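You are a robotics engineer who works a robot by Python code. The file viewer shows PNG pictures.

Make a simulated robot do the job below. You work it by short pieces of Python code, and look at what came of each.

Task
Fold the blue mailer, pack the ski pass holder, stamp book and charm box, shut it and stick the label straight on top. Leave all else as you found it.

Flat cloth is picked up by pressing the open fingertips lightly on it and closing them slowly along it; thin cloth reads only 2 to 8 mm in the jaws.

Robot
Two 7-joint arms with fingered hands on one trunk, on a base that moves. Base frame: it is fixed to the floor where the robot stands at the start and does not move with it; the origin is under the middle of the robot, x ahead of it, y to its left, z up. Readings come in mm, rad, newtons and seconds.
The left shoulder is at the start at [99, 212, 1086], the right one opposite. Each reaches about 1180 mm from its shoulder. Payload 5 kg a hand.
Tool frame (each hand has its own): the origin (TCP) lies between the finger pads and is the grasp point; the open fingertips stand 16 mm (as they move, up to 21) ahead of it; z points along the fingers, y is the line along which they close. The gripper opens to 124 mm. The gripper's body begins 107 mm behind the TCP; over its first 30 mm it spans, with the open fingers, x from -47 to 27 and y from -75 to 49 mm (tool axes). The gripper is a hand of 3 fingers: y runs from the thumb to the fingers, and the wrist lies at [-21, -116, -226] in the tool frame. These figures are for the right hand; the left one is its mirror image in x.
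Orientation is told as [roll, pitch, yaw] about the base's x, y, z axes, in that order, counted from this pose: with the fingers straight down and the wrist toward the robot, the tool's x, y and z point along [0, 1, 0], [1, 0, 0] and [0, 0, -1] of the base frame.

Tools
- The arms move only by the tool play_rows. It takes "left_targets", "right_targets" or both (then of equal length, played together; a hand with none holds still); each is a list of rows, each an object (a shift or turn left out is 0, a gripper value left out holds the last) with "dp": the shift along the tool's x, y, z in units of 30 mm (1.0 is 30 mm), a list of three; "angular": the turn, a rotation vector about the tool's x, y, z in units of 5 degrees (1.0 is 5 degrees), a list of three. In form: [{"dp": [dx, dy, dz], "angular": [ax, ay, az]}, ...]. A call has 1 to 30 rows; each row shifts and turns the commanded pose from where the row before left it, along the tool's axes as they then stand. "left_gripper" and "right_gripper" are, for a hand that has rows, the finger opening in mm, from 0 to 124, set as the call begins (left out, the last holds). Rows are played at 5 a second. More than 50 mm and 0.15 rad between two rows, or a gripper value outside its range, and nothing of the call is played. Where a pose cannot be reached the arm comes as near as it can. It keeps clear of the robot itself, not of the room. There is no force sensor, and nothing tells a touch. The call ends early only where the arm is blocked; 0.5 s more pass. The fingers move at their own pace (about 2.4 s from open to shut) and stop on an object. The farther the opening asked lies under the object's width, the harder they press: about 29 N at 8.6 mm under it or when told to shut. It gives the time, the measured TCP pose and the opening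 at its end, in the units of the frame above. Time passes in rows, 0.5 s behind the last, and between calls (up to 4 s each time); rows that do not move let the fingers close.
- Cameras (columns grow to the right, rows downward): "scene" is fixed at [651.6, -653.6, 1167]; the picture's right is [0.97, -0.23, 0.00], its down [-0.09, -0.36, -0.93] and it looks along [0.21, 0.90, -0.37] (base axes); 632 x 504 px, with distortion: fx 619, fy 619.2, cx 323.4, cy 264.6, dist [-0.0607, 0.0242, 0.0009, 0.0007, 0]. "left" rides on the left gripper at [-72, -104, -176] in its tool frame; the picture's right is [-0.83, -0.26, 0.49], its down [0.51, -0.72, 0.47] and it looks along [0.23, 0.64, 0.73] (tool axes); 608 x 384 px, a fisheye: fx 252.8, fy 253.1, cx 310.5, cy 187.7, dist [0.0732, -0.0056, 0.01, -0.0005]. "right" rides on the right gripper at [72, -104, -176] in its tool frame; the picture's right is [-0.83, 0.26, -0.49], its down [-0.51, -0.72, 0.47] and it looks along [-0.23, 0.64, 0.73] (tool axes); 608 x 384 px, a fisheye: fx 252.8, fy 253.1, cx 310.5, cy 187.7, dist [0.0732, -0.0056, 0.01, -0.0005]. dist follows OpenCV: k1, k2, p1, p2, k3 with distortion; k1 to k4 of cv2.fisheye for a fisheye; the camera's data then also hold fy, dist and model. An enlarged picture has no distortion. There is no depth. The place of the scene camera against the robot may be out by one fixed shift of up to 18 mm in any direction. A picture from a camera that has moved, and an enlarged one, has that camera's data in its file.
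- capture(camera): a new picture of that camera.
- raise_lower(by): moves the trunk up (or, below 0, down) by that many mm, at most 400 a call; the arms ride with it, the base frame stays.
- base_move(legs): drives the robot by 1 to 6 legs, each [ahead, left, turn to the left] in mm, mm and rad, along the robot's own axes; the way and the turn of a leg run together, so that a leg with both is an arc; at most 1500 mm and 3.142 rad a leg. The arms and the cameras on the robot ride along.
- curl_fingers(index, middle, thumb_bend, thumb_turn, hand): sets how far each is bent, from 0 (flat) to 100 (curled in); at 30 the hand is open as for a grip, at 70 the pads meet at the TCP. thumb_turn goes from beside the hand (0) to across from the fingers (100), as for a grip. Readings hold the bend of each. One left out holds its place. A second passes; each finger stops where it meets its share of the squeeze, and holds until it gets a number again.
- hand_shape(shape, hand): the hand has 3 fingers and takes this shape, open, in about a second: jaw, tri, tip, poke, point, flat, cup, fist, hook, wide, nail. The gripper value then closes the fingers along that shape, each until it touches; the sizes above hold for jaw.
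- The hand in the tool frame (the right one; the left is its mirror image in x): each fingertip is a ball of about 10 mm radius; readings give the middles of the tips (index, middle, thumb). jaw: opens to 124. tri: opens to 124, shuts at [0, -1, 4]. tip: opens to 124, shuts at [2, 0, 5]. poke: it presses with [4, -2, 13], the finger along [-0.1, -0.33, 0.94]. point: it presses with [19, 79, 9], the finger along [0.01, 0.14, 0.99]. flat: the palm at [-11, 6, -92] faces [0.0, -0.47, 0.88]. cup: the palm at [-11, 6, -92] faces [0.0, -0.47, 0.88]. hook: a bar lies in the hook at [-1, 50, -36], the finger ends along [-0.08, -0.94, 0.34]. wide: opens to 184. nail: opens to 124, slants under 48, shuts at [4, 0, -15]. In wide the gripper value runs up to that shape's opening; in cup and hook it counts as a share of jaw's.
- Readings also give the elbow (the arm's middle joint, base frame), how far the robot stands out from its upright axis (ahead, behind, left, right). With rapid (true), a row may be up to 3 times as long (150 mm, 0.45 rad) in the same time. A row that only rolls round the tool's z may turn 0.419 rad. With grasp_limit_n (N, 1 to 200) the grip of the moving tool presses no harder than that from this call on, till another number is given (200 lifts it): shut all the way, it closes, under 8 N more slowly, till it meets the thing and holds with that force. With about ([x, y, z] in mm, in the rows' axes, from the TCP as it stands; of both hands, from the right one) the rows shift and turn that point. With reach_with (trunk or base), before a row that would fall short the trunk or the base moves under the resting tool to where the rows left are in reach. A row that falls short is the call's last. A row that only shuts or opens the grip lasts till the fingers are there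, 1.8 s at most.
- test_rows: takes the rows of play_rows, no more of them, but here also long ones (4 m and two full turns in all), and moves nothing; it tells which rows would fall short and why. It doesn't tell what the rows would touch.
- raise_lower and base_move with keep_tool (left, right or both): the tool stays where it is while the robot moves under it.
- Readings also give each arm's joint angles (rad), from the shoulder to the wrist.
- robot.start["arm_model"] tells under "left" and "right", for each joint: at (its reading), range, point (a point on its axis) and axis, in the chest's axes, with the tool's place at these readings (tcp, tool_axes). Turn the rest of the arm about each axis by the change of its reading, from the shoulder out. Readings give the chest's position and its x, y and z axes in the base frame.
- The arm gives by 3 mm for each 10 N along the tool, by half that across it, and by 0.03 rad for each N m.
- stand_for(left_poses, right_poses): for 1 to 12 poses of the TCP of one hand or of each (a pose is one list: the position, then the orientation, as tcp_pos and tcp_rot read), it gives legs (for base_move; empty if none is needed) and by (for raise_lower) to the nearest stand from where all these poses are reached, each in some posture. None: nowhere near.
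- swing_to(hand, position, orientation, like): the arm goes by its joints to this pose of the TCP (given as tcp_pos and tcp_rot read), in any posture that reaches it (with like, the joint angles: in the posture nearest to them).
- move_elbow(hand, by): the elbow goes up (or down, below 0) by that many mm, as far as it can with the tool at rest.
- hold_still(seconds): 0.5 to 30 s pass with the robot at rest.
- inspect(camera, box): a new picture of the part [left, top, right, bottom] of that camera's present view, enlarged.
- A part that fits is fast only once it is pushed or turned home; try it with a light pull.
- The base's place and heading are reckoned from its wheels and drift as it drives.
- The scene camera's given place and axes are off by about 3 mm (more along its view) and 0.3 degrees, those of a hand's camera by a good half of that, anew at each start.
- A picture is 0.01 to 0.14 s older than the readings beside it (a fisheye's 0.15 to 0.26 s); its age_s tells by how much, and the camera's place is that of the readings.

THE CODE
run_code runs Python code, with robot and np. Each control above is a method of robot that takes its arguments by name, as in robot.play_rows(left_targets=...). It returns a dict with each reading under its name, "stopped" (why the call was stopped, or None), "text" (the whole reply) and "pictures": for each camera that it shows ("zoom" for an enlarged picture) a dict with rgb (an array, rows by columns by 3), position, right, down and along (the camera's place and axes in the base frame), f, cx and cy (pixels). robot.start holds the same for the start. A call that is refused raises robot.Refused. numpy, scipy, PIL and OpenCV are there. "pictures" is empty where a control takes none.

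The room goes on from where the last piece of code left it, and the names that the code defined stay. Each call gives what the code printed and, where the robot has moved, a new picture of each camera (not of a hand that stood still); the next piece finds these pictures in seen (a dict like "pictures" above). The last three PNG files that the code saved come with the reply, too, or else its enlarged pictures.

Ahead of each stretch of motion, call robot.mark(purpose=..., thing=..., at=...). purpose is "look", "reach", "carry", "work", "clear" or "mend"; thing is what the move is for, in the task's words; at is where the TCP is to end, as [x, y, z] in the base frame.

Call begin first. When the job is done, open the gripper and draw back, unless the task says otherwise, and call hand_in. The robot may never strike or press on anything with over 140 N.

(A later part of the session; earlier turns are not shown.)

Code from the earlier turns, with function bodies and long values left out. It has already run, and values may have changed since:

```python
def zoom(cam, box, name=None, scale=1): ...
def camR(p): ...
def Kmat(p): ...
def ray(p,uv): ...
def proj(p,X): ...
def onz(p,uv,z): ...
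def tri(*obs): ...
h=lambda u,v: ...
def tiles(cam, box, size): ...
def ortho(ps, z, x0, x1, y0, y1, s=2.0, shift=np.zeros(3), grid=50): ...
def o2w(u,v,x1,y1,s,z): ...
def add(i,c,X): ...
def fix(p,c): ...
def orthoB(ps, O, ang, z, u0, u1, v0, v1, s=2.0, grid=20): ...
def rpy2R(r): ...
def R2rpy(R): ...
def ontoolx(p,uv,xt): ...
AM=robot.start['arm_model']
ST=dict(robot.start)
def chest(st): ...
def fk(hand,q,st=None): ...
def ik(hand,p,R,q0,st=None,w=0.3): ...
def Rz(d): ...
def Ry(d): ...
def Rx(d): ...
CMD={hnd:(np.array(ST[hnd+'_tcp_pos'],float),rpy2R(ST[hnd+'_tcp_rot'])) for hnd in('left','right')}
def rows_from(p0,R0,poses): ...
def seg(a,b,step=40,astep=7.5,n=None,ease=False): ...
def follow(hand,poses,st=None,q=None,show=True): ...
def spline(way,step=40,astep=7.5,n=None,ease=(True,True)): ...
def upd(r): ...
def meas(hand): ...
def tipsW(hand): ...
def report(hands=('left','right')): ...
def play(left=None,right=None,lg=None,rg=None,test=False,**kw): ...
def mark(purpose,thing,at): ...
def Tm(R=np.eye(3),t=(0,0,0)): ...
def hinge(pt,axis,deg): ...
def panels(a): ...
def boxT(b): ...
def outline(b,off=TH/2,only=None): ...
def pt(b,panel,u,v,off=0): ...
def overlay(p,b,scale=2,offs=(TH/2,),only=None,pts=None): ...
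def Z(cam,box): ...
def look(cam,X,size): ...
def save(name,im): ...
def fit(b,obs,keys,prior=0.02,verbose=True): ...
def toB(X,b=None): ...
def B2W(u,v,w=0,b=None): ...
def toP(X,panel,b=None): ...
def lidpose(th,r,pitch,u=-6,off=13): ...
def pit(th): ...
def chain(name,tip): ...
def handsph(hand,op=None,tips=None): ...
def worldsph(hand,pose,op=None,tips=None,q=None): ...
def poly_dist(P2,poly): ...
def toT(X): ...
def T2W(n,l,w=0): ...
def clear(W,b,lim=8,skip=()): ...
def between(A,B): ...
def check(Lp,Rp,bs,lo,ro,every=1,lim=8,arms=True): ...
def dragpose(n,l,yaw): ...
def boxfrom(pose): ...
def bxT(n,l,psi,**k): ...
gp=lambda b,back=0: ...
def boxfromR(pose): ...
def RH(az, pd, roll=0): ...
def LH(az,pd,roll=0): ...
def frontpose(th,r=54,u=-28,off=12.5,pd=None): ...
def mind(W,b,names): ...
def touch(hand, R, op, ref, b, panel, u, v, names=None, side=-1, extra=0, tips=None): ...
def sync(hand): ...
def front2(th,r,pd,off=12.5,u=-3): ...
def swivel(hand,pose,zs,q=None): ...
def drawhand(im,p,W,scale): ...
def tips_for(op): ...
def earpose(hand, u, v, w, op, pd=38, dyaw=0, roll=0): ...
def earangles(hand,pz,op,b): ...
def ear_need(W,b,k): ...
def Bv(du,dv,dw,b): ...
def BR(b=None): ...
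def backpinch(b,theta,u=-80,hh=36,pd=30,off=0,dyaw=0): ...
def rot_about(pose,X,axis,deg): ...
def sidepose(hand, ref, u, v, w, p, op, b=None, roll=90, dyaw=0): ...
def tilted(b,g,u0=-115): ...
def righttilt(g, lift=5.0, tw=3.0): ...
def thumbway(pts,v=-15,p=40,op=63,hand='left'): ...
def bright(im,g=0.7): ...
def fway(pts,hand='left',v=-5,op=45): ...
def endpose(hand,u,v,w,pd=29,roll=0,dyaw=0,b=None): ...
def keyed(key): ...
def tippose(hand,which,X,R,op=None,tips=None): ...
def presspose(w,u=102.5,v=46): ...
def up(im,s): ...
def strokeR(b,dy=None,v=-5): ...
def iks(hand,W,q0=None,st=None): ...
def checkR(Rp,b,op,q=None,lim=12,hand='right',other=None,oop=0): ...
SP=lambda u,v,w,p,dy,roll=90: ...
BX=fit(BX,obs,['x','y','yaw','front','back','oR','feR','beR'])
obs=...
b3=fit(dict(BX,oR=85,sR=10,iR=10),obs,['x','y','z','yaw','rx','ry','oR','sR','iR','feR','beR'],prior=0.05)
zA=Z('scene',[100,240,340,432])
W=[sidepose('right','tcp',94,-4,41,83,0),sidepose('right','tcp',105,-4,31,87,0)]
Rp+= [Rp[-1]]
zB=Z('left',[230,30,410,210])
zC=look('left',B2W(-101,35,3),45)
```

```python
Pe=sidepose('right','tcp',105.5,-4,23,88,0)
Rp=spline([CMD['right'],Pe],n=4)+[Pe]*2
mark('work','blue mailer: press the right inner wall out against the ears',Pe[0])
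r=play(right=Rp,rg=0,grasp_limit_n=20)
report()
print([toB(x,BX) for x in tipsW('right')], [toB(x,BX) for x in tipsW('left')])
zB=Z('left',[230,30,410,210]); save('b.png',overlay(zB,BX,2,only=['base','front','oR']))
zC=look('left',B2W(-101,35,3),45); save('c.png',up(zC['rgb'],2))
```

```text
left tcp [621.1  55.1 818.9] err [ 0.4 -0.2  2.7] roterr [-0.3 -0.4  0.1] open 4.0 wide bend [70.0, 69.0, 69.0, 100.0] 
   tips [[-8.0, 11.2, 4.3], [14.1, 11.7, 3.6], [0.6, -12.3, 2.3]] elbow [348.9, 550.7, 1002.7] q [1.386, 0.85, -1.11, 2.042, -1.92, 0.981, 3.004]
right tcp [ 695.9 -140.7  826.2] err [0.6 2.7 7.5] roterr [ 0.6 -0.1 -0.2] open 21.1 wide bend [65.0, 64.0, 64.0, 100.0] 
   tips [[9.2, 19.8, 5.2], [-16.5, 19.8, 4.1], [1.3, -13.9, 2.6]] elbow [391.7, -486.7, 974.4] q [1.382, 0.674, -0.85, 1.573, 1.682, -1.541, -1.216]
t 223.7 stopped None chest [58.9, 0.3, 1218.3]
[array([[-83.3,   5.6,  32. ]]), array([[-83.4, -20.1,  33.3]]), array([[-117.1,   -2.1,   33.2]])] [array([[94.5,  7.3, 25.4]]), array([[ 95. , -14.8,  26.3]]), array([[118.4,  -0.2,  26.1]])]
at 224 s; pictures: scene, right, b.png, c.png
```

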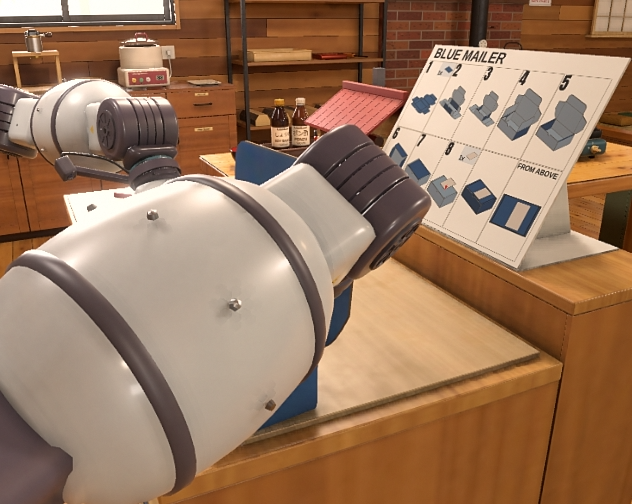

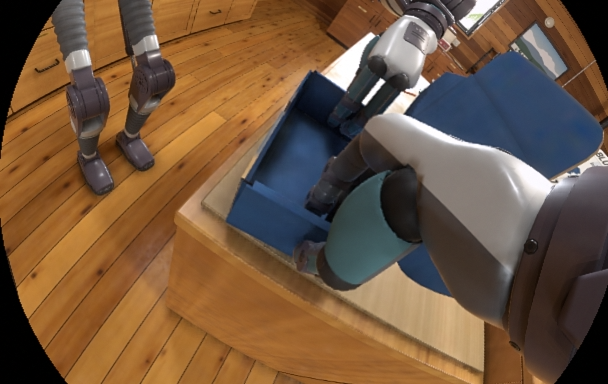

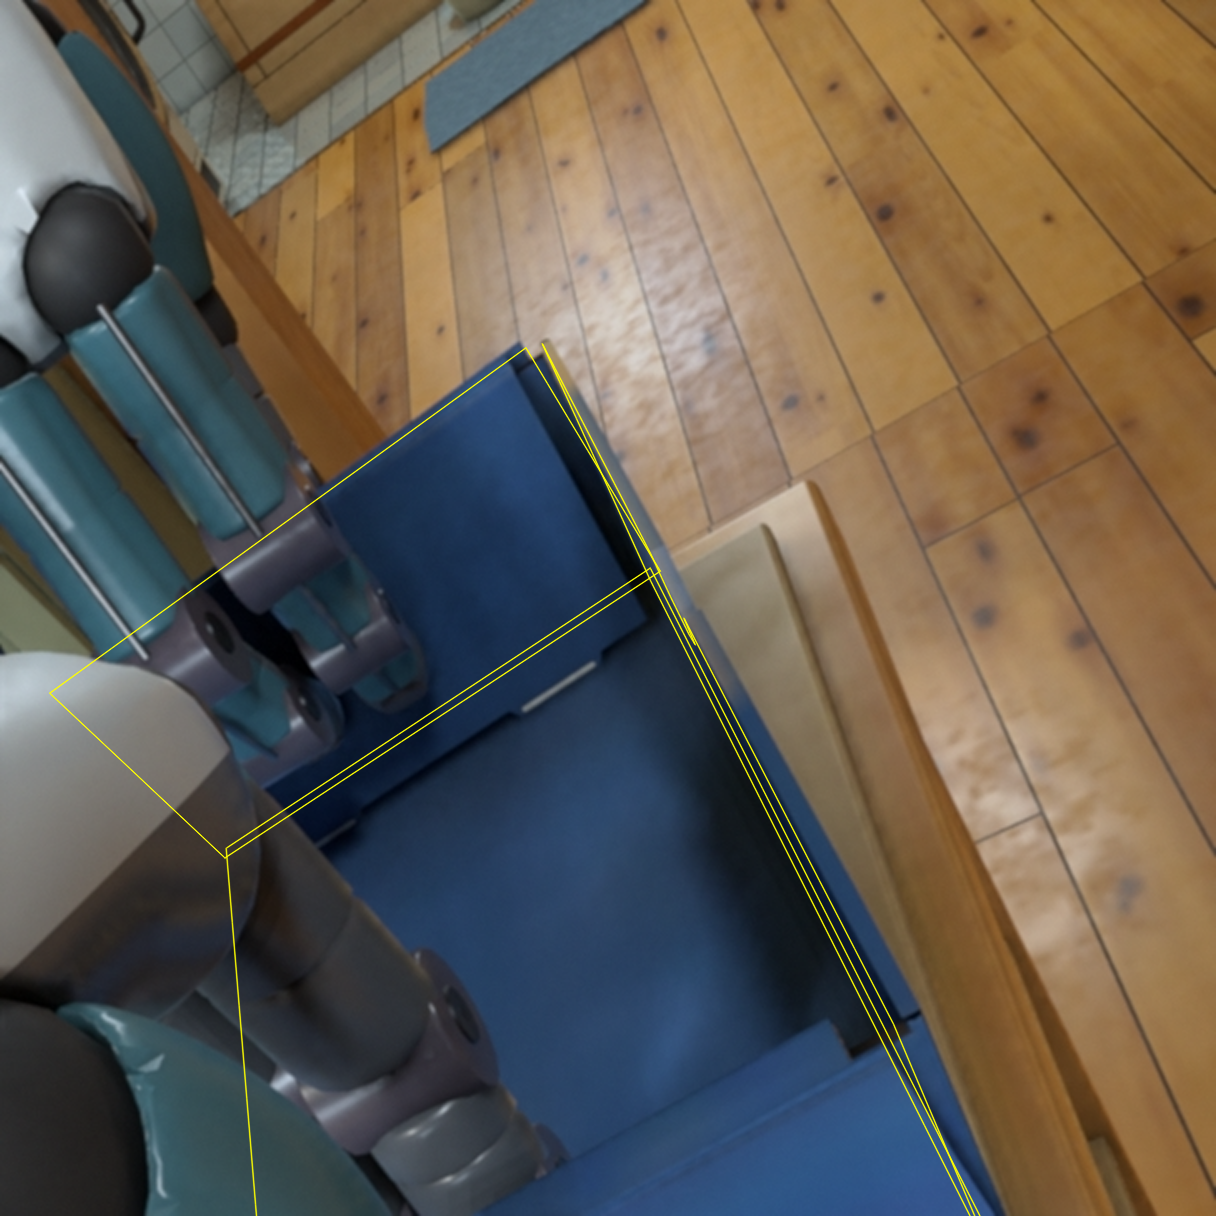

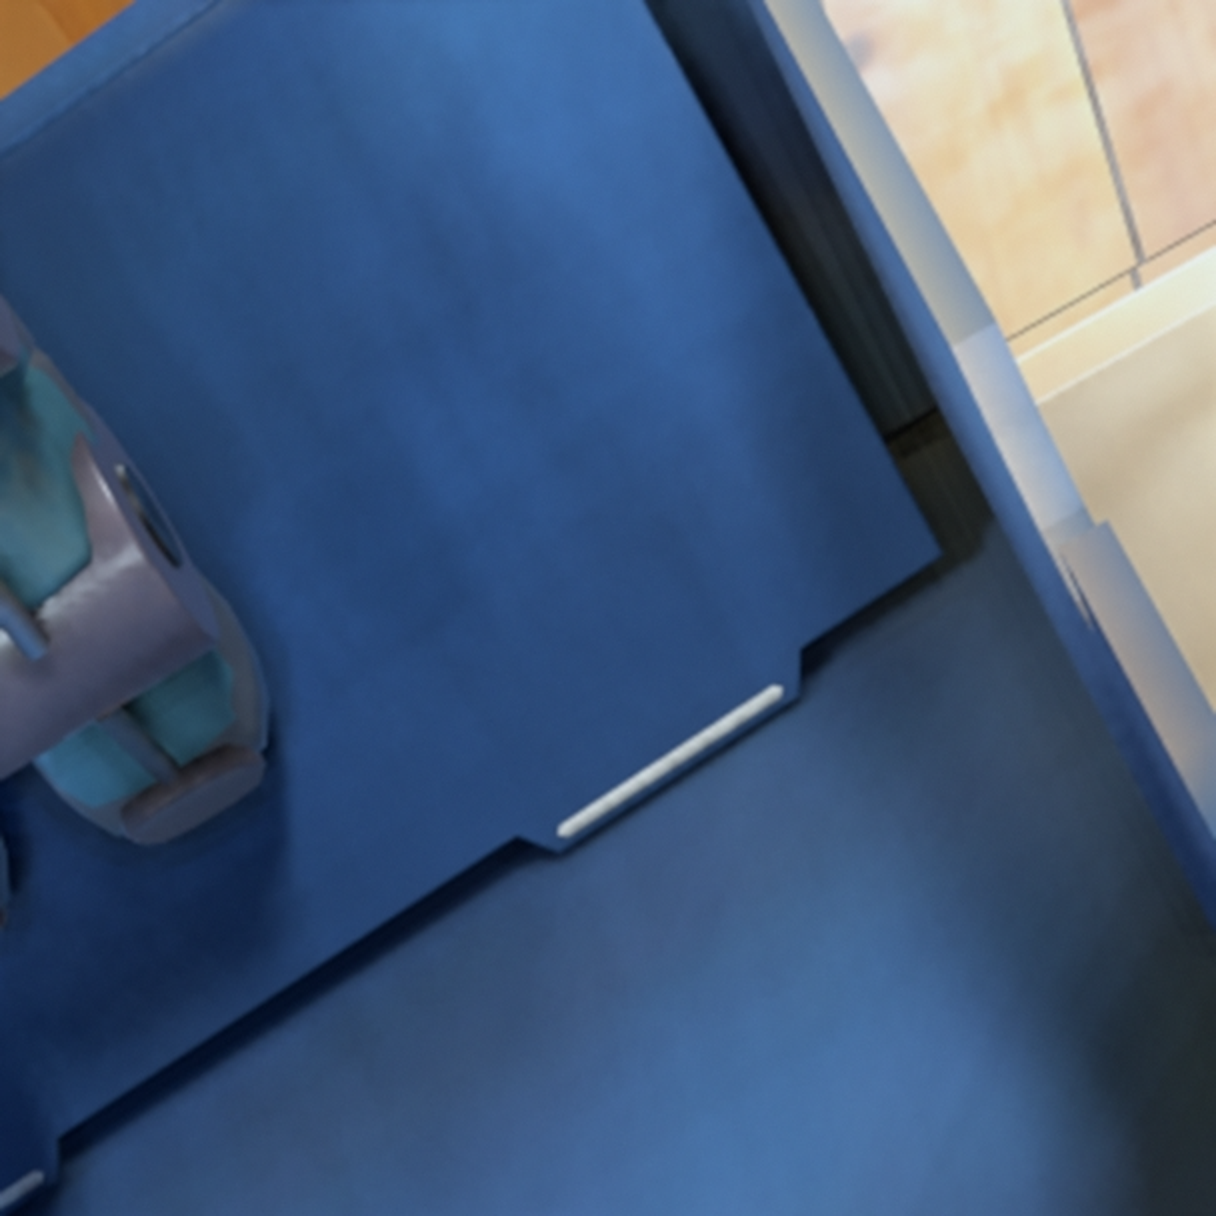

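```python
Pe=sidepose('right','tcp',105.5,-4,33,88,0)
Rp=spline([CMD['right'],Pe],n=3)+[Pe]*3
mark('work','blue mailer: press the right inner wall out against the ears',Pe[0])
r=play(right=Rp,rg=0,grasp_limit_n=20)
report()
print([toB(x,BX) for x in tipsW('right')], [toB(x,BX) for x in tipsW('left')])
zB=Z('left',[230,30,410,210]); save('b.png',overlay(zB,BX,2,only=['base','front','oR']))
zC=look('left',B2W(-101,35,3),45); save('c.png',up(zC['rgb'],2))
```

```text
left tcp [620.9  54.8 819.4] err [ 0.2 -0.5  3.2] roterr [-0.4 -0.3 -0.1] open 3.4 wide bend [70.0, 69.0, 69.0, 100.0] 
   tips [[-6.3, 10.9, 5.0], [14.1, 11.7, 3.6], [0.7, -11.3, 3.5]] elbow [348.9, 550.7, 1002.7] q [1.386, 0.85, -1.11, 2.044, -1.918, 0.981, 3.004]
right tcp [ 695.5 -141.7  827.6] err [ 0.2  1.7 -1.1] roterr [ 0.2 -0.  -0.1] open 20.2 wide bend [65.0, 65.0, 64.0, 100.0] 
   tips [[8.9, 18.3, 5.3], [-16.1, 19.5, 3.7], [1.3, -13.9, 2.6]] elbow [389.6, -490.3, 976.0] q [1.384, 0.675, -0.85, 1.578, 1.681, -1.546, -1.21]
t 225.3 stopped None chest [59.5, 0.3, 1218.6]
[array([[-85.6,   6.1,  33.2]]), array([[-84.5, -18.9,  34.9]]), array([[-117.9,   -1.4,   34.7]])] [array([[94.6,  5.9, 25.3]]), array([[ 94.8, -14.5,  26.7]]), array([[117.1,  -0.1,  25.4]])]
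at 226 s; pictures: scene, b.png, c.png
```

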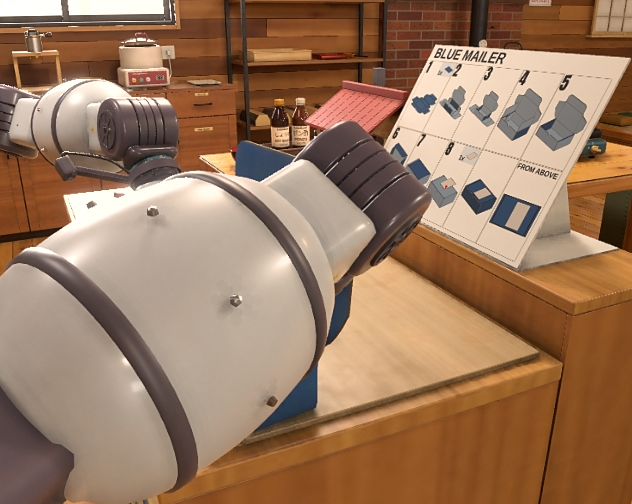

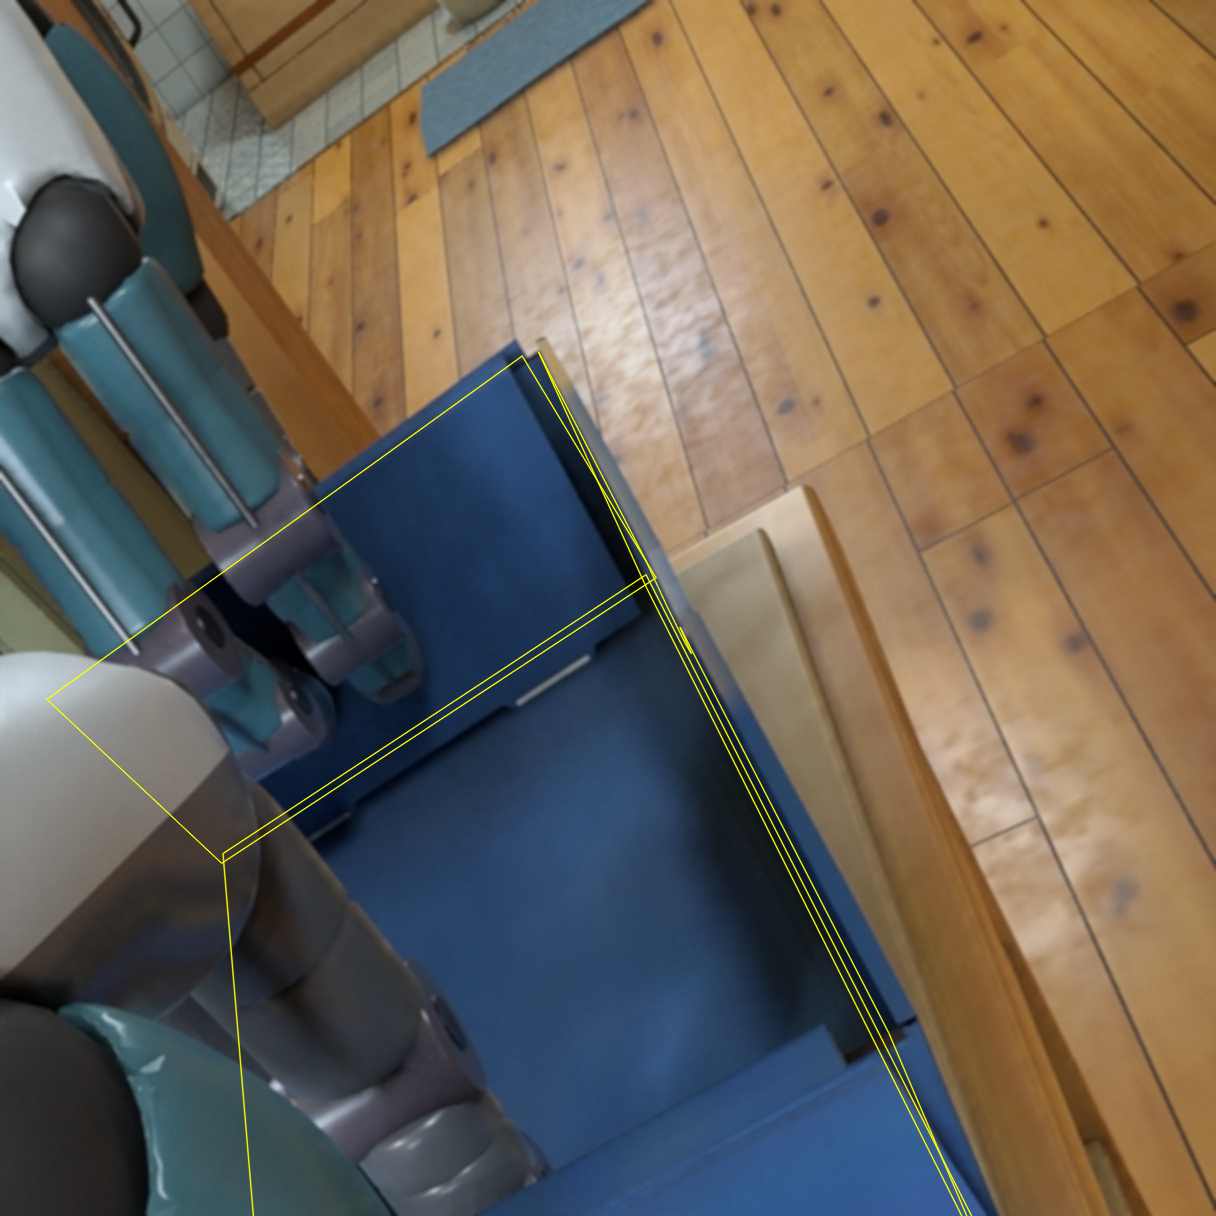

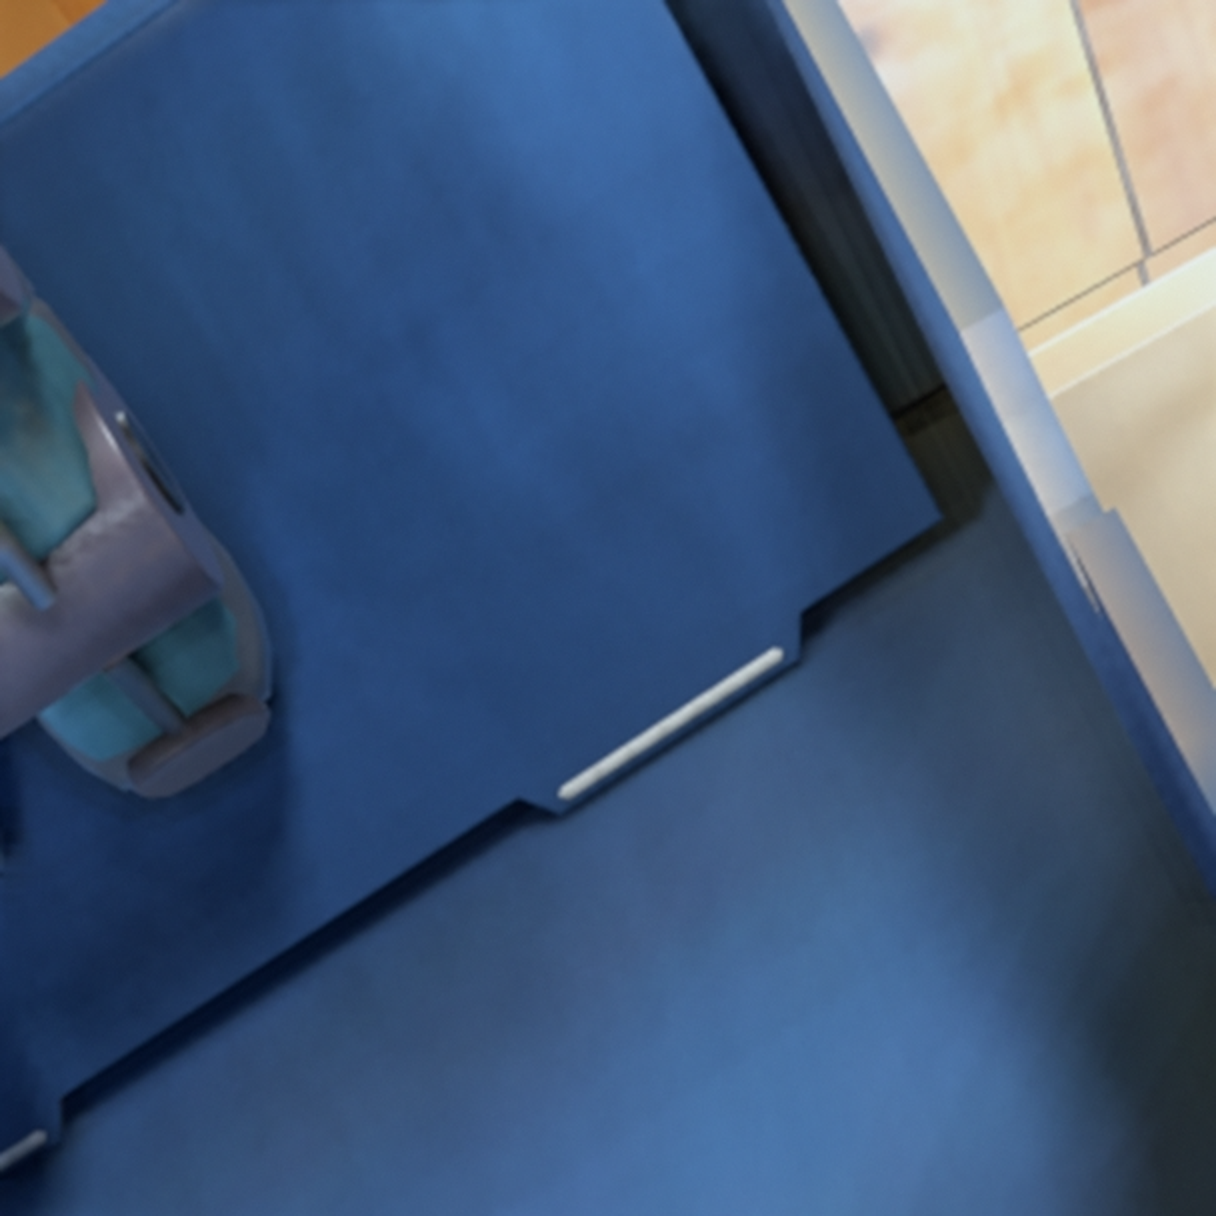

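```python
Pe=sidepose('right','tcp',106,-4,31,88,0)
Rp=[Pe]*5
mark('work','blue mailer: press the right inner wall out against the ears',Pe[0])
r=play(right=Rp,rg=0,grasp_limit_n=200)
report()
print([toB(x,BX) for x in tipsW('right')], [toB(x,BX) for x in tipsW('left')])
zB=Z('left',[230,30,410,210]); save('b.png',overlay(zB,BX,2,only=['base','front','oR']))
zC=look('left',B2W(-101,35,3),45); save('c.png',up(zC['rgb'],2))
```

```text
left tcp [621.   55.3 819.3] err [0.3 0.  3.1] roterr [-0.3 -0.  -0.2] open 3.7 wide bend [70.0, 69.0, 69.0, 100.0] 
   tips [[-6.3, 10.9, 5.0], [14.1, 11.7, 3.6], [0.7, -11.3, 3.5]] elbow [348.9, 550.7, 1002.7] q [1.386, 0.852, -1.11, 2.042, -1.915, 0.983, 3.002]
right tcp [ 695.4 -144.   827.3] err [-0.1 -0.1  0.6] roterr [ 0.2 -0.   0. ] open 12.8 wide bend [69.0, 69.0, 67.0, 100.0] 
   tips [[6.9, 13.1, 3.7], [-15.6, 13.9, 3.4], [0.1, -9.7, 0.6]] elbow [389.6, -490.3, 976.0] q [1.384, 0.677, -0.85, 1.574, 1.681, -1.548, -1.215]
t 227.1 stopped None chest [59.5, 0.1, 1218.6]
[array([[-93. ,   5. ,  34.3]]), array([[-92.2, -17.5,  34.7]]), array([[-115.9,   -1.8,   36.5]])] [array([[95.1,  5.7, 25.1]]), array([[ 95.2, -14.7,  26.6]]), array([[117.6,  -0.3,  25.4]])]
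at 227 s; pictures: scene, right, b.png, c.png
```

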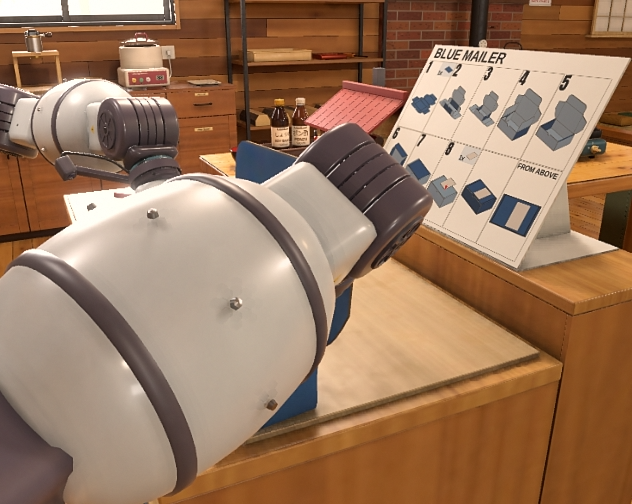

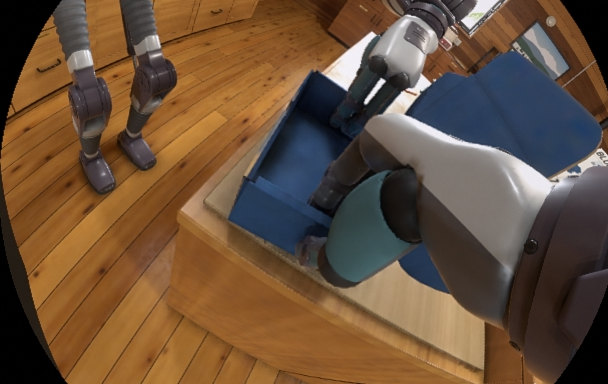

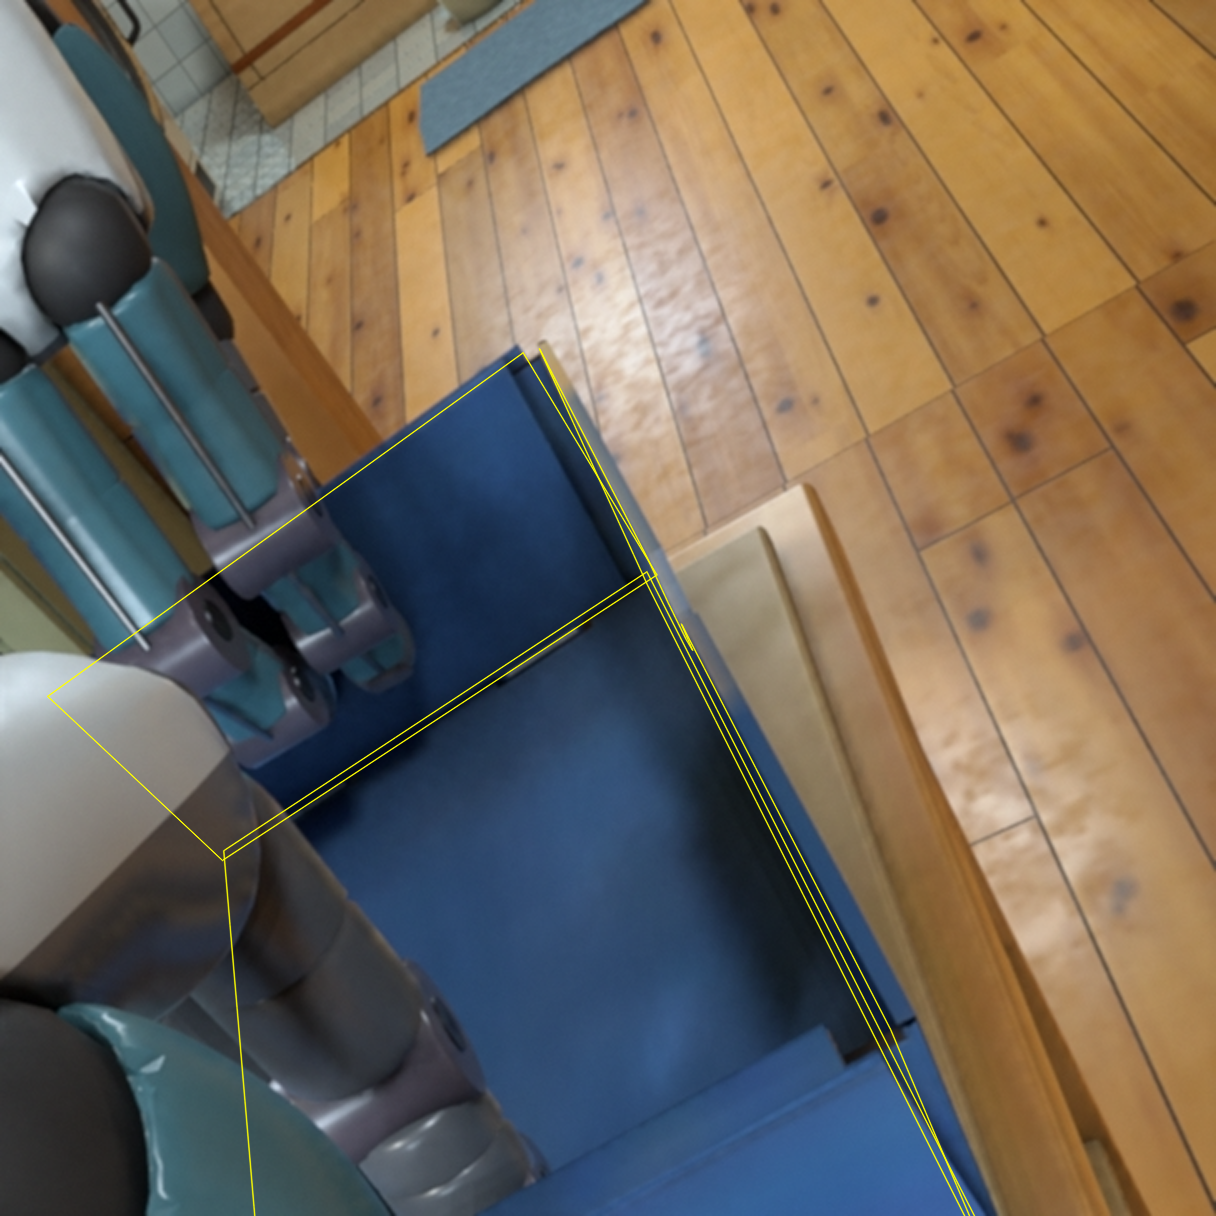

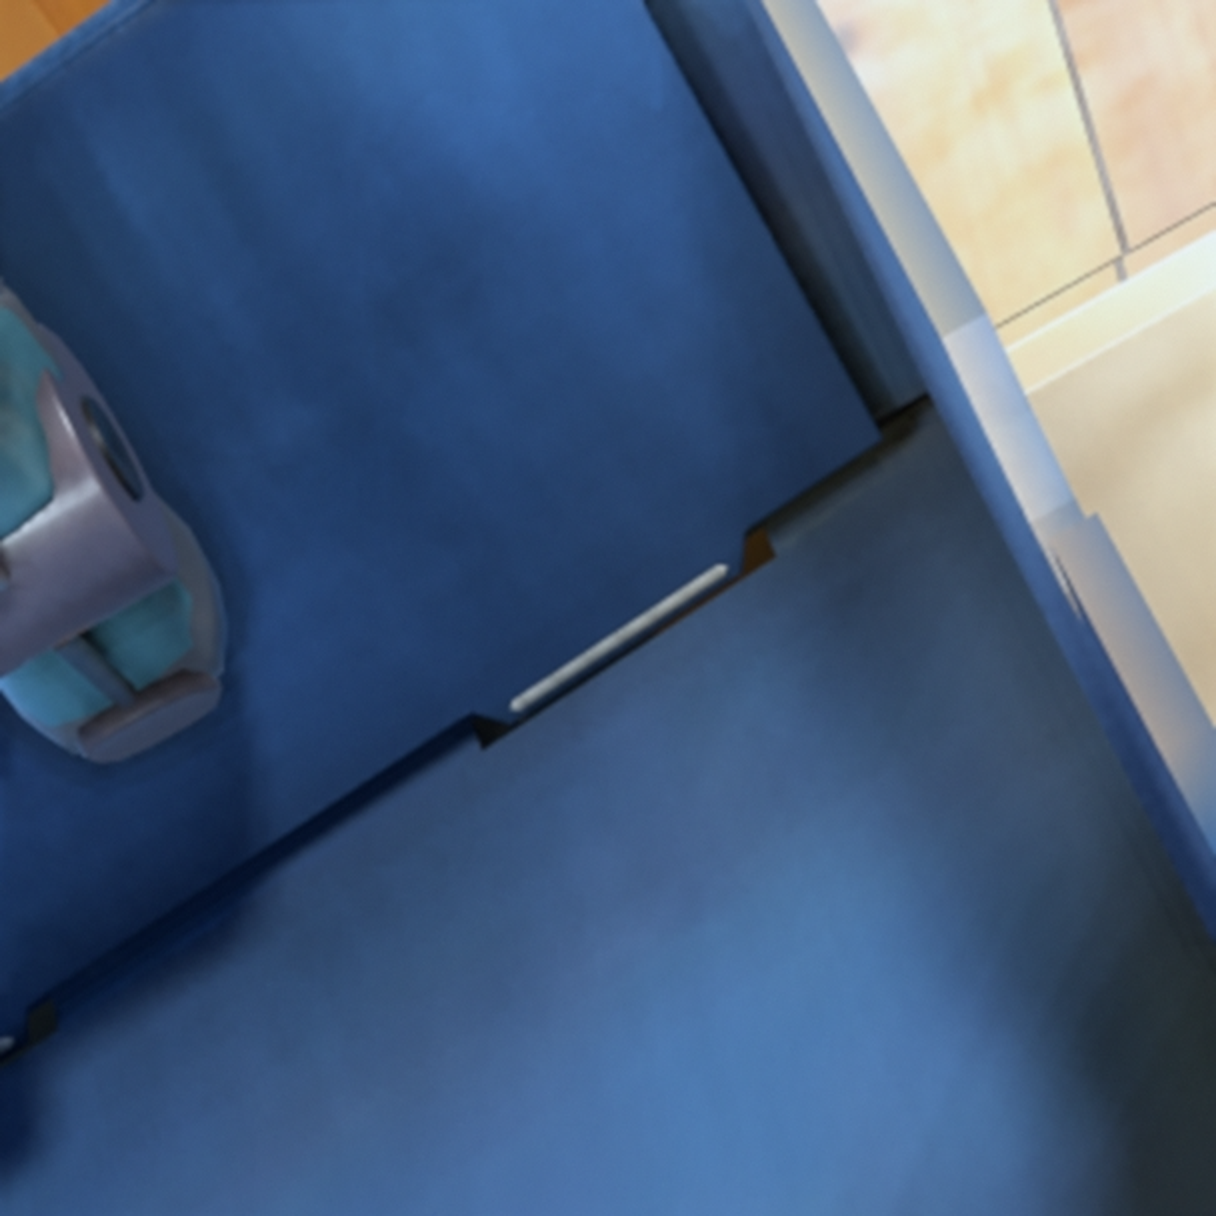

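```python
BX.update(sR=66,iR=114)
Lt=LH(BX['yaw']-180+34,52,77)
def pressL(w,u=101.5,v=45): return tippose('left',1,B2W(-u,v,w),Lt,op=57)
pl,Rl=CMD['left']
Lmid=LH(BX['yaw']-180+20,66,82)
way=[CMD['left'],(pl+Bv(0,0,55,BX),Rl),tippose('left',1,B2W(20,12,125),Lmid,op=57),pressL(122,85,47),pressL(100,101,45),pressL(84)]
Lp=[CMD['left']]+spline(way,step=36,astep=6.5); print(len(Lp))
q=checkR(Lp,BX,[10,25,40,57],hand='left',lim=10)
checkR([pressL(75),pressL(66)],BX,57,q,hand='left')
play(left=Lp+[pressL(75),pressL(66)],test=True)
```

```text
15
0 [621.  55. 816.] {'base:middle': 10, 'feL:index': -1, 'feL:thumb': 8, 'beL:index': 5, 'beL:middle': -1, 'beL:thumb': 9, 'oL:index': 4, 'oL:middle': 4, 'oL:thumb': 2, 'iL:index': -2, 'iL:middle': -3, 'iL:thumb': 8} (100, 'middle', 'middle') [ 1.4  0.8 -1.1  2.  -1.9  1.   3. ] 
1 [621.  55. 833.] {'feL:index': 6, 'beL:middle': 6, 'oL:thumb': 9, 'iL:index': 5, 'iL:middle': 5} (94, 'middle', 'middle') [ 1.4  0.8 -1.1  2.  -1.9  1.   3. ] 
2 [621.  55. 866.] {} (92, 'middle', 'middle') [ 1.3  0.8 -0.9  2.1 -1.9  1.1  3. ] 
3 [619.  53. 881.] {} (91, 'middle', 'middle') [ 1.1  0.7 -0.7  2.1 -2.   1.3  3. ] 
4 [615.  44. 890.] {} (91, 'middle', 'middle') [ 1.   0.6 -0.5  2.2 -2.1  1.4  3. ] 
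5 [610.  31. 898.] {} (87, 'middle', 'middle') [ 0.9  0.4 -0.3  2.2 -2.3  1.4  3. ] 
6 [605.  14. 903.] {} (80, 'middle', 'middle') [ 0.8  0.3 -0.3  2.3 -2.4  1.5  3. ] 
7 [601.  -5. 906.] {} (68, 'index', 'index') [ 0.7  0.2 -0.3  2.3 -2.5  1.4  3. ] 
8 [601. -25. 906.] {} (55, 'index', 'index') [ 0.7  0.1 -0.3  2.3 -2.6  1.4  3. ] 
9 [601. -56. 905.] {} (35, 'middle', 'index') [ 0.6 -0.  -0.3  2.3 -2.8  1.3  3. ] 
10 [601. -89. 903.] {} (15, 'middle', 'index') [ 0.5 -0.1 -0.3  2.3 -2.9  1.2  2.9] ERR 8
11 [ 603. -122.  900.] {} (5, 'middle', 'palm') [ 0.4 -0.4 -0.2  2.3 -2.9  1.1  2.6] ERR 20
12 [ 606. -149.  892.] {} (7, 'middle', 'palm') [ 0.3 -0.4 -0.3  2.2 -2.9  0.9  2.6] ERR 27
13 [ 611. -157.  870.] {} (8, 'middle', 'palm') [ 0.3 -0.4 -0.3  2.2 -2.9  0.9  2.6] ERR 25
14 [ 611. -158.  858.] {'sR:middle': 7, 'iR:middle': 7} (8, 'middle', 'palm') [ 0.3 -0.4 -0.3  2.2 -2.9  0.9  2.6] ERR 23
0 [ 611. -158.  849.] {'front:index': 12, 'feR:index': 11, 'feR:middle': 3, 'oR:index': 7, 'oR:middle': 2, 'sR:index': 7, 'sR:middle': -2, 'iR:index': 9, 'iR:middle': -2} (11, 'middle', 'palm') [ 0.3 -0.4 -0.3  2.2 -2.9  0.8  2.6] ERR 21
1 [ 611. -158.  840.] {'front:index': 6, 'feR:index': 4, 'feR:middle': -5, 'oR:index': 0, 'oR:middle': -4, 'sR:index': 0, 'sR:middle': -10, 'iR:index': 4, 'iR:middle': -10} (15, 'middle', 'palm') [ 0.3 -0.4 -0.3  2.2 -2.9  0.8  2.6] ERR 19
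left hand would fall short: row 11, 12, 13 (row 11: joint 5, 7 at its end (1 is at the shoulder); short by 12.0 mm and 0.035 rad; another posture of the arm reaches the last pose; with reach_with the robot looks for a place from which the rows are in reach)
left fingertips at the last pose, as now bent (base frame): [[620.0, -168.0, 843.0], [629.0, -150.0, 842.0], [605.0, -155.0, 830.0]]
at 227 s; pictures: scene
```

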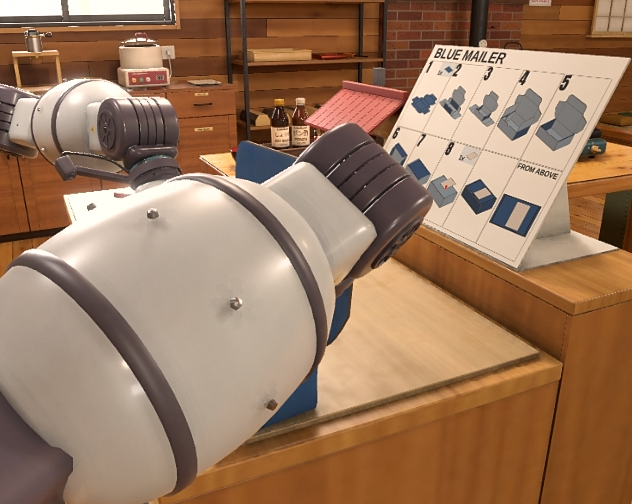

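```python
qL=np.array(ST['left_joint angles']); lo,hi=np.array(AM['left']['range']).T
Br=worldsph('right',meas('right'),tips=ST['right_fingertips'],q=np.array(ST['right_joint angles']))
res=[]
for op in (0,30,57):
 for dy in (-25,-15,-5,5,15,25):
  for p in (45,55,65,75):
   for roll in (30,45,60,75,90,105):
    R=LH(BX['yaw']-180+dy,p,roll)
    for which in (0,1,2):
     for v in (45,52):
        P=tippose('left',which,B2W(-101.5,v,76),R,op=op); A=worldsph('left',P,op)
        own=A[:,4]==which; tipi=[9,19,29][which]
        keep=np.ones(len(A),bool); keep[[tipi,tipi-1]]=False
        d=mind(A[keep],BX,['front','oR','sR','iR','lid','wR','oL','sL','back'])[0]; bt=between(A,Br)[0]
        if d>4 and bt>6: res.append((op,dy,p,roll,which,v,round(d),bt,P))
print(len(res))
out=[]
for r_ in res:
    q,e=ik('left',*r_[-1],qL,w=0.6)
    m=np.minimum(q-lo,hi-q).min()
    if e<1.5: out.append((round(m,2),r_[:-1],q.round(2),between(worldsph('left',r_[-1],r_[0],q=q),Br)))
out.sort(key=lambda x:-x[0])
for o in out[:50]: print(o)
print(len(out))
```

```text
97
(np.float64(0.71), (30, -15, 65, 105, 2, 52, 15, 11), array([ 1.5,  0.5, -1.1,  1.7, -1.5,  0.9,  2.3]), (11, 'palm', 'palm'))
(np.float64(0.7), (30, -5, 45, 105, 2, 45, 5, 12), array([ 1.3,  0.6, -1.1,  1.8, -1.2,  0.5,  2. ]), (12, 'thumb', 'index'))
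(np.float64(0.69), (0, -5, 45, 105, 2, 52, 9, 15), array([ 1.3,  0.6, -1.1,  1.8, -1.2,  0.5,  2. ]), (15, 'middle', 'palm'))
(np.float64(0.69), (0, -5, 55, 105, 2, 45, 5, 7), array([ 1.4,  0.6, -1.1,  1.8, -1.5,  0.6,  2.3]), (7, 'middle', 'palm'))
(np.float64(0.69), (57, -15, 65, 105, 2, 52, 15, 10), array([ 1.5,  0.4, -1.1,  1.7, -1.5,  0.9,  2.3]), (10, 'thumb', 'palm'))
(np.float64(0.69), (57, -5, 45, 105, 2, 45, 9, 13), array([ 1.3,  0.5, -1.1,  1.8, -1.3,  0.5,  2.1]), (13, 'thumb', 'index'))
(np.float64(0.68), (30, -5, 45, 105, 2, 52, 12, 19), array([ 1.3,  0.6, -1.1,  1.8, -1.3,  0.5,  2. ]), (19, 'thumb', 'index'))
(np.float64(0.68), (57, -5, 45, 105, 2, 52, 13, 20), array([ 1.3,  0.5, -1.1,  1.8, -1.3,  0.5,  2.1]), (20, 'thumb', 'index'))
(np.float64(0.67), (0, -5, 55, 105, 2, 52, 11, 14), array([ 1.4,  0.6, -1.1,  1.8, -1.5,  0.6,  2.3]), (14, 'middle', 'palm'))
(np.float64(0.67), (30, -5, 55, 105, 2, 45, 12, 12), array([ 1.4,  0.5, -1.1,  1.8, -1.5,  0.6,  2.3]), (12, 'thumb', 'index'))
(np.float64(0.65), (30, -5, 55, 105, 2, 52, 14, 18), array([ 1.4,  0.5, -1.1,  1.8, -1.5,  0.6,  2.4]), (18, 'palm', 'palm'))
(np.float64(0.63), (57, -5, 55, 105, 2, 45, 15, 13), array([ 1.4,  0.5, -1.1,  1.8, -1.5,  0.6,  2.4]), (13, 'thumb', 'index'))
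(np.float64(0.61), (57, -5, 55, 105, 2, 52, 15, 20), array([ 1.4,  0.5, -1.1,  1.8, -1.6,  0.6,  2.4]), (20, 'thumb', 'index'))
(np.float64(0.6), (0, 5, 45, 105, 2, 45, 13, 9), array([ 1.3,  0.6, -1.2,  1.9, -1.6,  0.3,  2.4]), (9, 'middle', 'palm'))
(np.float64(0.56), (0, 5, 45, 105, 2, 52, 13, 16), array([ 1.3,  0.6, -1.2,  1.9, -1.7,  0.3,  2.5]), (16, 'middle', 'palm'))
(np.float64(0.56), (30, -15, 55, 90, 2, 52, 4, 8), array([ 1.4,  0.5, -1.1,  1.8, -1.5,  0.6,  2.4]), (8, 'middle', 'palm'))
(np.float64(0.54), (57, -15, 75, 105, 2, 52, 16, 8), array([ 1.5,  0.4, -1.1,  1.7, -1.6,  1. ,  2.5]), (8, 'thumb', 'palm'))
(np.float64(0.53), (57, -15, 55, 90, 2, 52, 10, 8), array([ 1.4,  0.5, -1.1,  1.8, -1.5,  0.6,  2.5]), (8, 'palm', 'palm'))
(np.float64(0.52), (30, 5, 45, 105, 2, 45, 13, 8), array([ 1.3,  0.6, -1.2,  1.9, -1.7,  0.3,  2.5]), (8, 'middle', 'thumb'))
(np.float64(0.47), (0, -5, 65, 105, 2, 52, 10, 9), array([ 1.4,  0.5, -1.1,  1.8, -1.7,  0.8,  2.5]), (9, 'palm', 'palm'))
(np.float64(0.47), (30, 5, 45, 105, 2, 52, 13, 14), array([ 1.3,  0.6, -1.2,  1.9, -1.7,  0.3,  2.5]), (14, 'middle', 'thumb'))
(np.float64(0.46), (30, -5, 65, 105, 2, 45, 15, 7), array([ 1.5,  0.5, -1.1,  1.8, -1.7,  0.8,  2.5]), (7, 'palm', 'palm'))
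(np.float64(0.45), (57, 5, 45, 105, 2, 45, 14, 11), array([ 1.4,  0.6, -1.2,  1.9, -1.8,  0.3,  2.5]), (11, 'middle', 'thumb'))
(np.float64(0.44), (30, -5, 65, 105, 2, 52, 15, 11), array([ 1.5,  0.5, -1.1,  1.8, -1.7,  0.8,  2.6]), (11, 'palm', 'palm'))
(np.float64(0.44), (57, -5, 65, 105, 2, 45, 16, 10), array([ 1.5,  0.5, -1.1,  1.8, -1.7,  0.8,  2.6]), (10, 'palm', 'palm'))
(np.float64(0.42), (57, -5, 65, 105, 2, 52, 16, 14), array([ 1.5,  0.5, -1.1,  1.8, -1.7,  0.8,  2.6]), (14, 'palm', 'palm'))
(np.float64(0.41), (57, 5, 45, 105, 2, 52, 14, 18), array([ 1.4,  0.6, -1.2,  1.9, -1.8,  0.3,  2.6]), (18, 'middle', 'thumb'))
(np.float64(0.37), (30, 25, 45, 30, 1, 52, 11, 7), array([ 1.2,  0.3, -1.3,  2.1, -0.4, -1.5,  1.9]), (7, 'middle', 'index'))
(np.float64(0.36), (57, 25, 45, 30, 1, 52, 11, 13), array([ 1.1,  0.3, -1.3,  2.1, -0.4, -1.5,  1.9]), (13, 'middle', 'index'))
(np.float64(0.35), (57, 25, 45, 30, 0, 52, 8, 9), array([ 1.1,  0.3, -1.2,  2.2, -0.4, -1.4,  1.8]), (9, 'middle', 'index'))
(np.float64(0.26), (0, 5, 55, 105, 2, 52, 12, 12), array([ 1.4,  0.6, -1.2,  1.9, -1.9,  0.5,  2.7]), (12, 'middle', 'palm'))
(np.float64(0.25), (30, 5, 55, 105, 2, 45, 14, 7), array([ 1.4,  0.6, -1.2,  1.9, -1.9,  0.5,  2.8]), (7, 'middle', 'thumb'))
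(np.float64(0.22), (30, 5, 55, 105, 2, 52, 14, 13), array([ 1.4,  0.6, -1.2,  1.9, -1.9,  0.5,  2.8]), (13, 'middle', 'thumb'))
(np.float64(0.22), (57, 5, 55, 105, 2, 45, 15, 13), array([ 1.4,  0.5, -1.2,  1.9, -1.9,  0.5,  2.8]), (13, 'middle', 'palm'))
(np.float64(0.19), (57, 5, 55, 105, 2, 52, 15, 20), array([ 1.4,  0.5, -1.2,  1.9, -1.9,  0.5,  2.8]), (20, 'middle', 'palm'))
(np.float64(0.14), (0, 5, 65, 105, 2, 52, 11, 12), array([ 1.4,  0.5, -1.2,  1.9, -1.9,  0.7,  2.9]), (12, 'middle', 'palm'))
(np.float64(0.14), (30, 5, 65, 105, 2, 45, 15, 7), array([ 1.4,  0.5, -1.2,  1.9, -1.9,  0.7,  2.9]), (7, 'middle', 'thumb'))
(np.float64(0.13), (57, -25, 75, 75, 1, 52, 5, 9), array([ 1.5,  0.6, -1.1,  1.9, -1.8,  0.9,  2.9]), (9, 'middle', 'palm'))
(np.float64(0.12), (30, 5, 65, 105, 2, 52, 15, 12), array([ 1.4,  0.5, -1.2,  1.9, -2. ,  0.7,  2.9]), (12, 'palm', 'palm'))
(np.float64(0.12), (57, 5, 65, 105, 2, 45, 16, 10), array([ 1.4,  0.5, -1.2,  1.9, -2. ,  0.7,  2.9]), (10, 'palm', 'palm'))
(np.float64(0.1), (57, 5, 65, 105, 2, 52, 16, 14), array([ 1.4,  0.5, -1.2,  1.9, -2. ,  0.7,  2.9]), (14, 'palm', 'palm'))
(np.float64(0.0), (0, 15, 45, 105, 2, 45, 12, 8), array([ 1.2,  0.6, -1.1,  2. , -2.3,  0.4,  3. ]), (8, 'middle', 'palm'))
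(np.float64(0.0), (0, 15, 45, 105, 2, 52, 12, 14), array([ 1.1,  0.6, -1. ,  2. , -2.3,  0.4,  3. ]), (14, 'middle', 'palm'))
(np.float64(0.0), (0, 15, 55, 105, 2, 52, 13, 10), array([ 1.2,  0.5, -1. ,  2. , -2.3,  0.7,  3. ]), (10, 'middle', 'palm'))
(np.float64(0.0), (0, 15, 65, 105, 2, 52, 11, 7), array([ 1.2,  0.4, -0.9,  2. , -2.3,  0.9,  3. ]), (7, 'middle', 'thumb'))
(np.float64(0.0), (0, 25, 45, 105, 2, 52, 12, 12), array([ 0.9,  0.4, -0.8,  2.1, -2.6,  0.6,  3. ]), (12, 'middle', 'palm'))
(np.float64(0.0), (0, 25, 55, 105, 2, 52, 13, 9), array([ 0.9,  0.3, -0.7,  2.1, -2.6,  0.9,  3. ]), (9, 'middle', 'palm'))
(np.float64(0.0), (30, 15, 45, 60, 1, 52, 12, 7), array([ 0.4, -0.2, -0.4,  2.2, -2.8,  0.9,  3. ]), (7, 'middle', 'palm'))
(np.float64(0.0), (30, 15, 45, 75, 1, 52, 5, 12), array([ 0.6,  0.1, -0.5,  2.1, -2.6,  0.8,  3. ]), (12, 'middle', 'palm'))
(np.float64(0.0), (30, 15, 45, 105, 2, 52, 12, 8), array([ 1.1,  0.5, -1. ,  2. , -2.3,  0.4,  3. ]), (8, 'middle', 'thumb'))
72
at 227 s; pictures: none, as the robot has not moved
```

```python
Lt=LH(BX['yaw']-180-5,62,105)
def pressL(w,u=100.5,v=49): return tippose('left',2,B2W(-u,v,w),Lt,op=40)
way=[CMD['left'],(pl+Bv(0,0,55,BX),Rl),tippose('left',2,B2W(50,42,104),LH(BX['yaw']-180-3,72,100),op=40),pressL(104,40,54),pressL(97,92,51),pressL(86)]
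Lp=[CMD['left']]+spline(way,step=36,astep=6.5); print(len(Lp))
q=checkR(Lp,BX,[10,25,40],hand='left',lim=10)
checkR([pressL(76),pressL(66)],BX,40,q,hand='left')
play(left=Lp+[pressL(75),pressL(66)],test=True)
```

```text
12
0 [621.  55. 816.] {'base:middle': 10, 'feL:index': -1, 'feL:thumb': 8, 'beL:index': 5, 'beL:middle': -1, 'beL:thumb': 9, 'oL:index': 4, 'oL:middle': 4, 'oL:thumb': 2, 'iL:index': -2, 'iL:middle': -3, 'iL:thumb': 8} (100, 'middle', 'middle') [ 1.4  0.8 -1.1  2.  -1.9  1.   3. ] 
1 [621.  55. 834.] {'feL:index': 6, 'beL:middle': 6, 'oL:thumb': 9, 'iL:index': 5, 'iL:middle': 5} (94, 'middle', 'middle') [ 1.4  0.8 -1.   2.  -1.9  1.   3. ] 
2 [621.  55. 868.] {} (92, 'middle', 'middle') [ 1.3  0.8 -0.9  2.1 -1.9  1.2  3. ] 
3 [618.  44. 886.] {} (87, 'middle', 'middle') [ 1.3  0.8 -0.9  2.1 -1.8  1.1  2.9] 
4 [611.  15. 898.] {} (71, 'middle', 'index') [ 1.3  0.8 -0.9  2.1 -1.8  1.1  2.9] 
5 [605. -19. 905.] {} (51, 'middle', 'index') [ 1.3  0.7 -0.9  2.1 -1.8  1.   2.8] 
6 [604. -53. 909.] {} (35, 'middle', 'index') [ 1.3  0.7 -0.9  2.1 -1.7  1.   2.7] 
7 [609. -87. 911.] {} (25, 'middle', 'palm') [ 1.3  0.6 -0.9  2.  -1.7  0.9  2.6] 
8 [ 617. -121.  912.] {} (24, 'middle', 'palm') [ 1.3  0.6 -1.   2.  -1.7  0.9  2.5] 
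9 [ 629. -154.  910.] {} (25, 'thumb', 'index') [ 1.4  0.5 -1.   1.9 -1.7  0.9  2.5] 
10 [ 640. -176.  904.] {} (18, 'thumb', 'index') [ 1.4  0.5 -1.   1.9 -1.7  0.8  2.5] 
11 [ 644. -182.  894.] {'sR:thumb': 9, 'iR:thumb': 9} (15, 'thumb', 'index') [ 1.4  0.5 -1.   1.8 -1.7  0.8  2.5] 
0 [ 644. -182.  884.] {'feR:thumb': 4, 'oR:thumb': 3, 'sR:thumb': -1, 'iR:thumb': -1} (13, 'palm', 'palm') [ 1.4  0.5 -1.   1.8 -1.7  0.8  2.5] 
1 [ 644. -182.  874.] {'front:thumb': 12, 'feR:thumb': -5, 'oR:thumb': -4, 'sR:thumb': -10, 'iR:thumb': -10} (6, 'palm', 'palm') [ 1.3  0.5 -1.   1.8 -1.7  0.8  2.5] 
every row is in reach
left fingertips at the last pose, as now bent (base frame): [[639.0, -194.0, 874.0], [658.0, -194.0, 877.0], [646.0, -172.0, 866.0]]
at 227 s; pictures: scene
```

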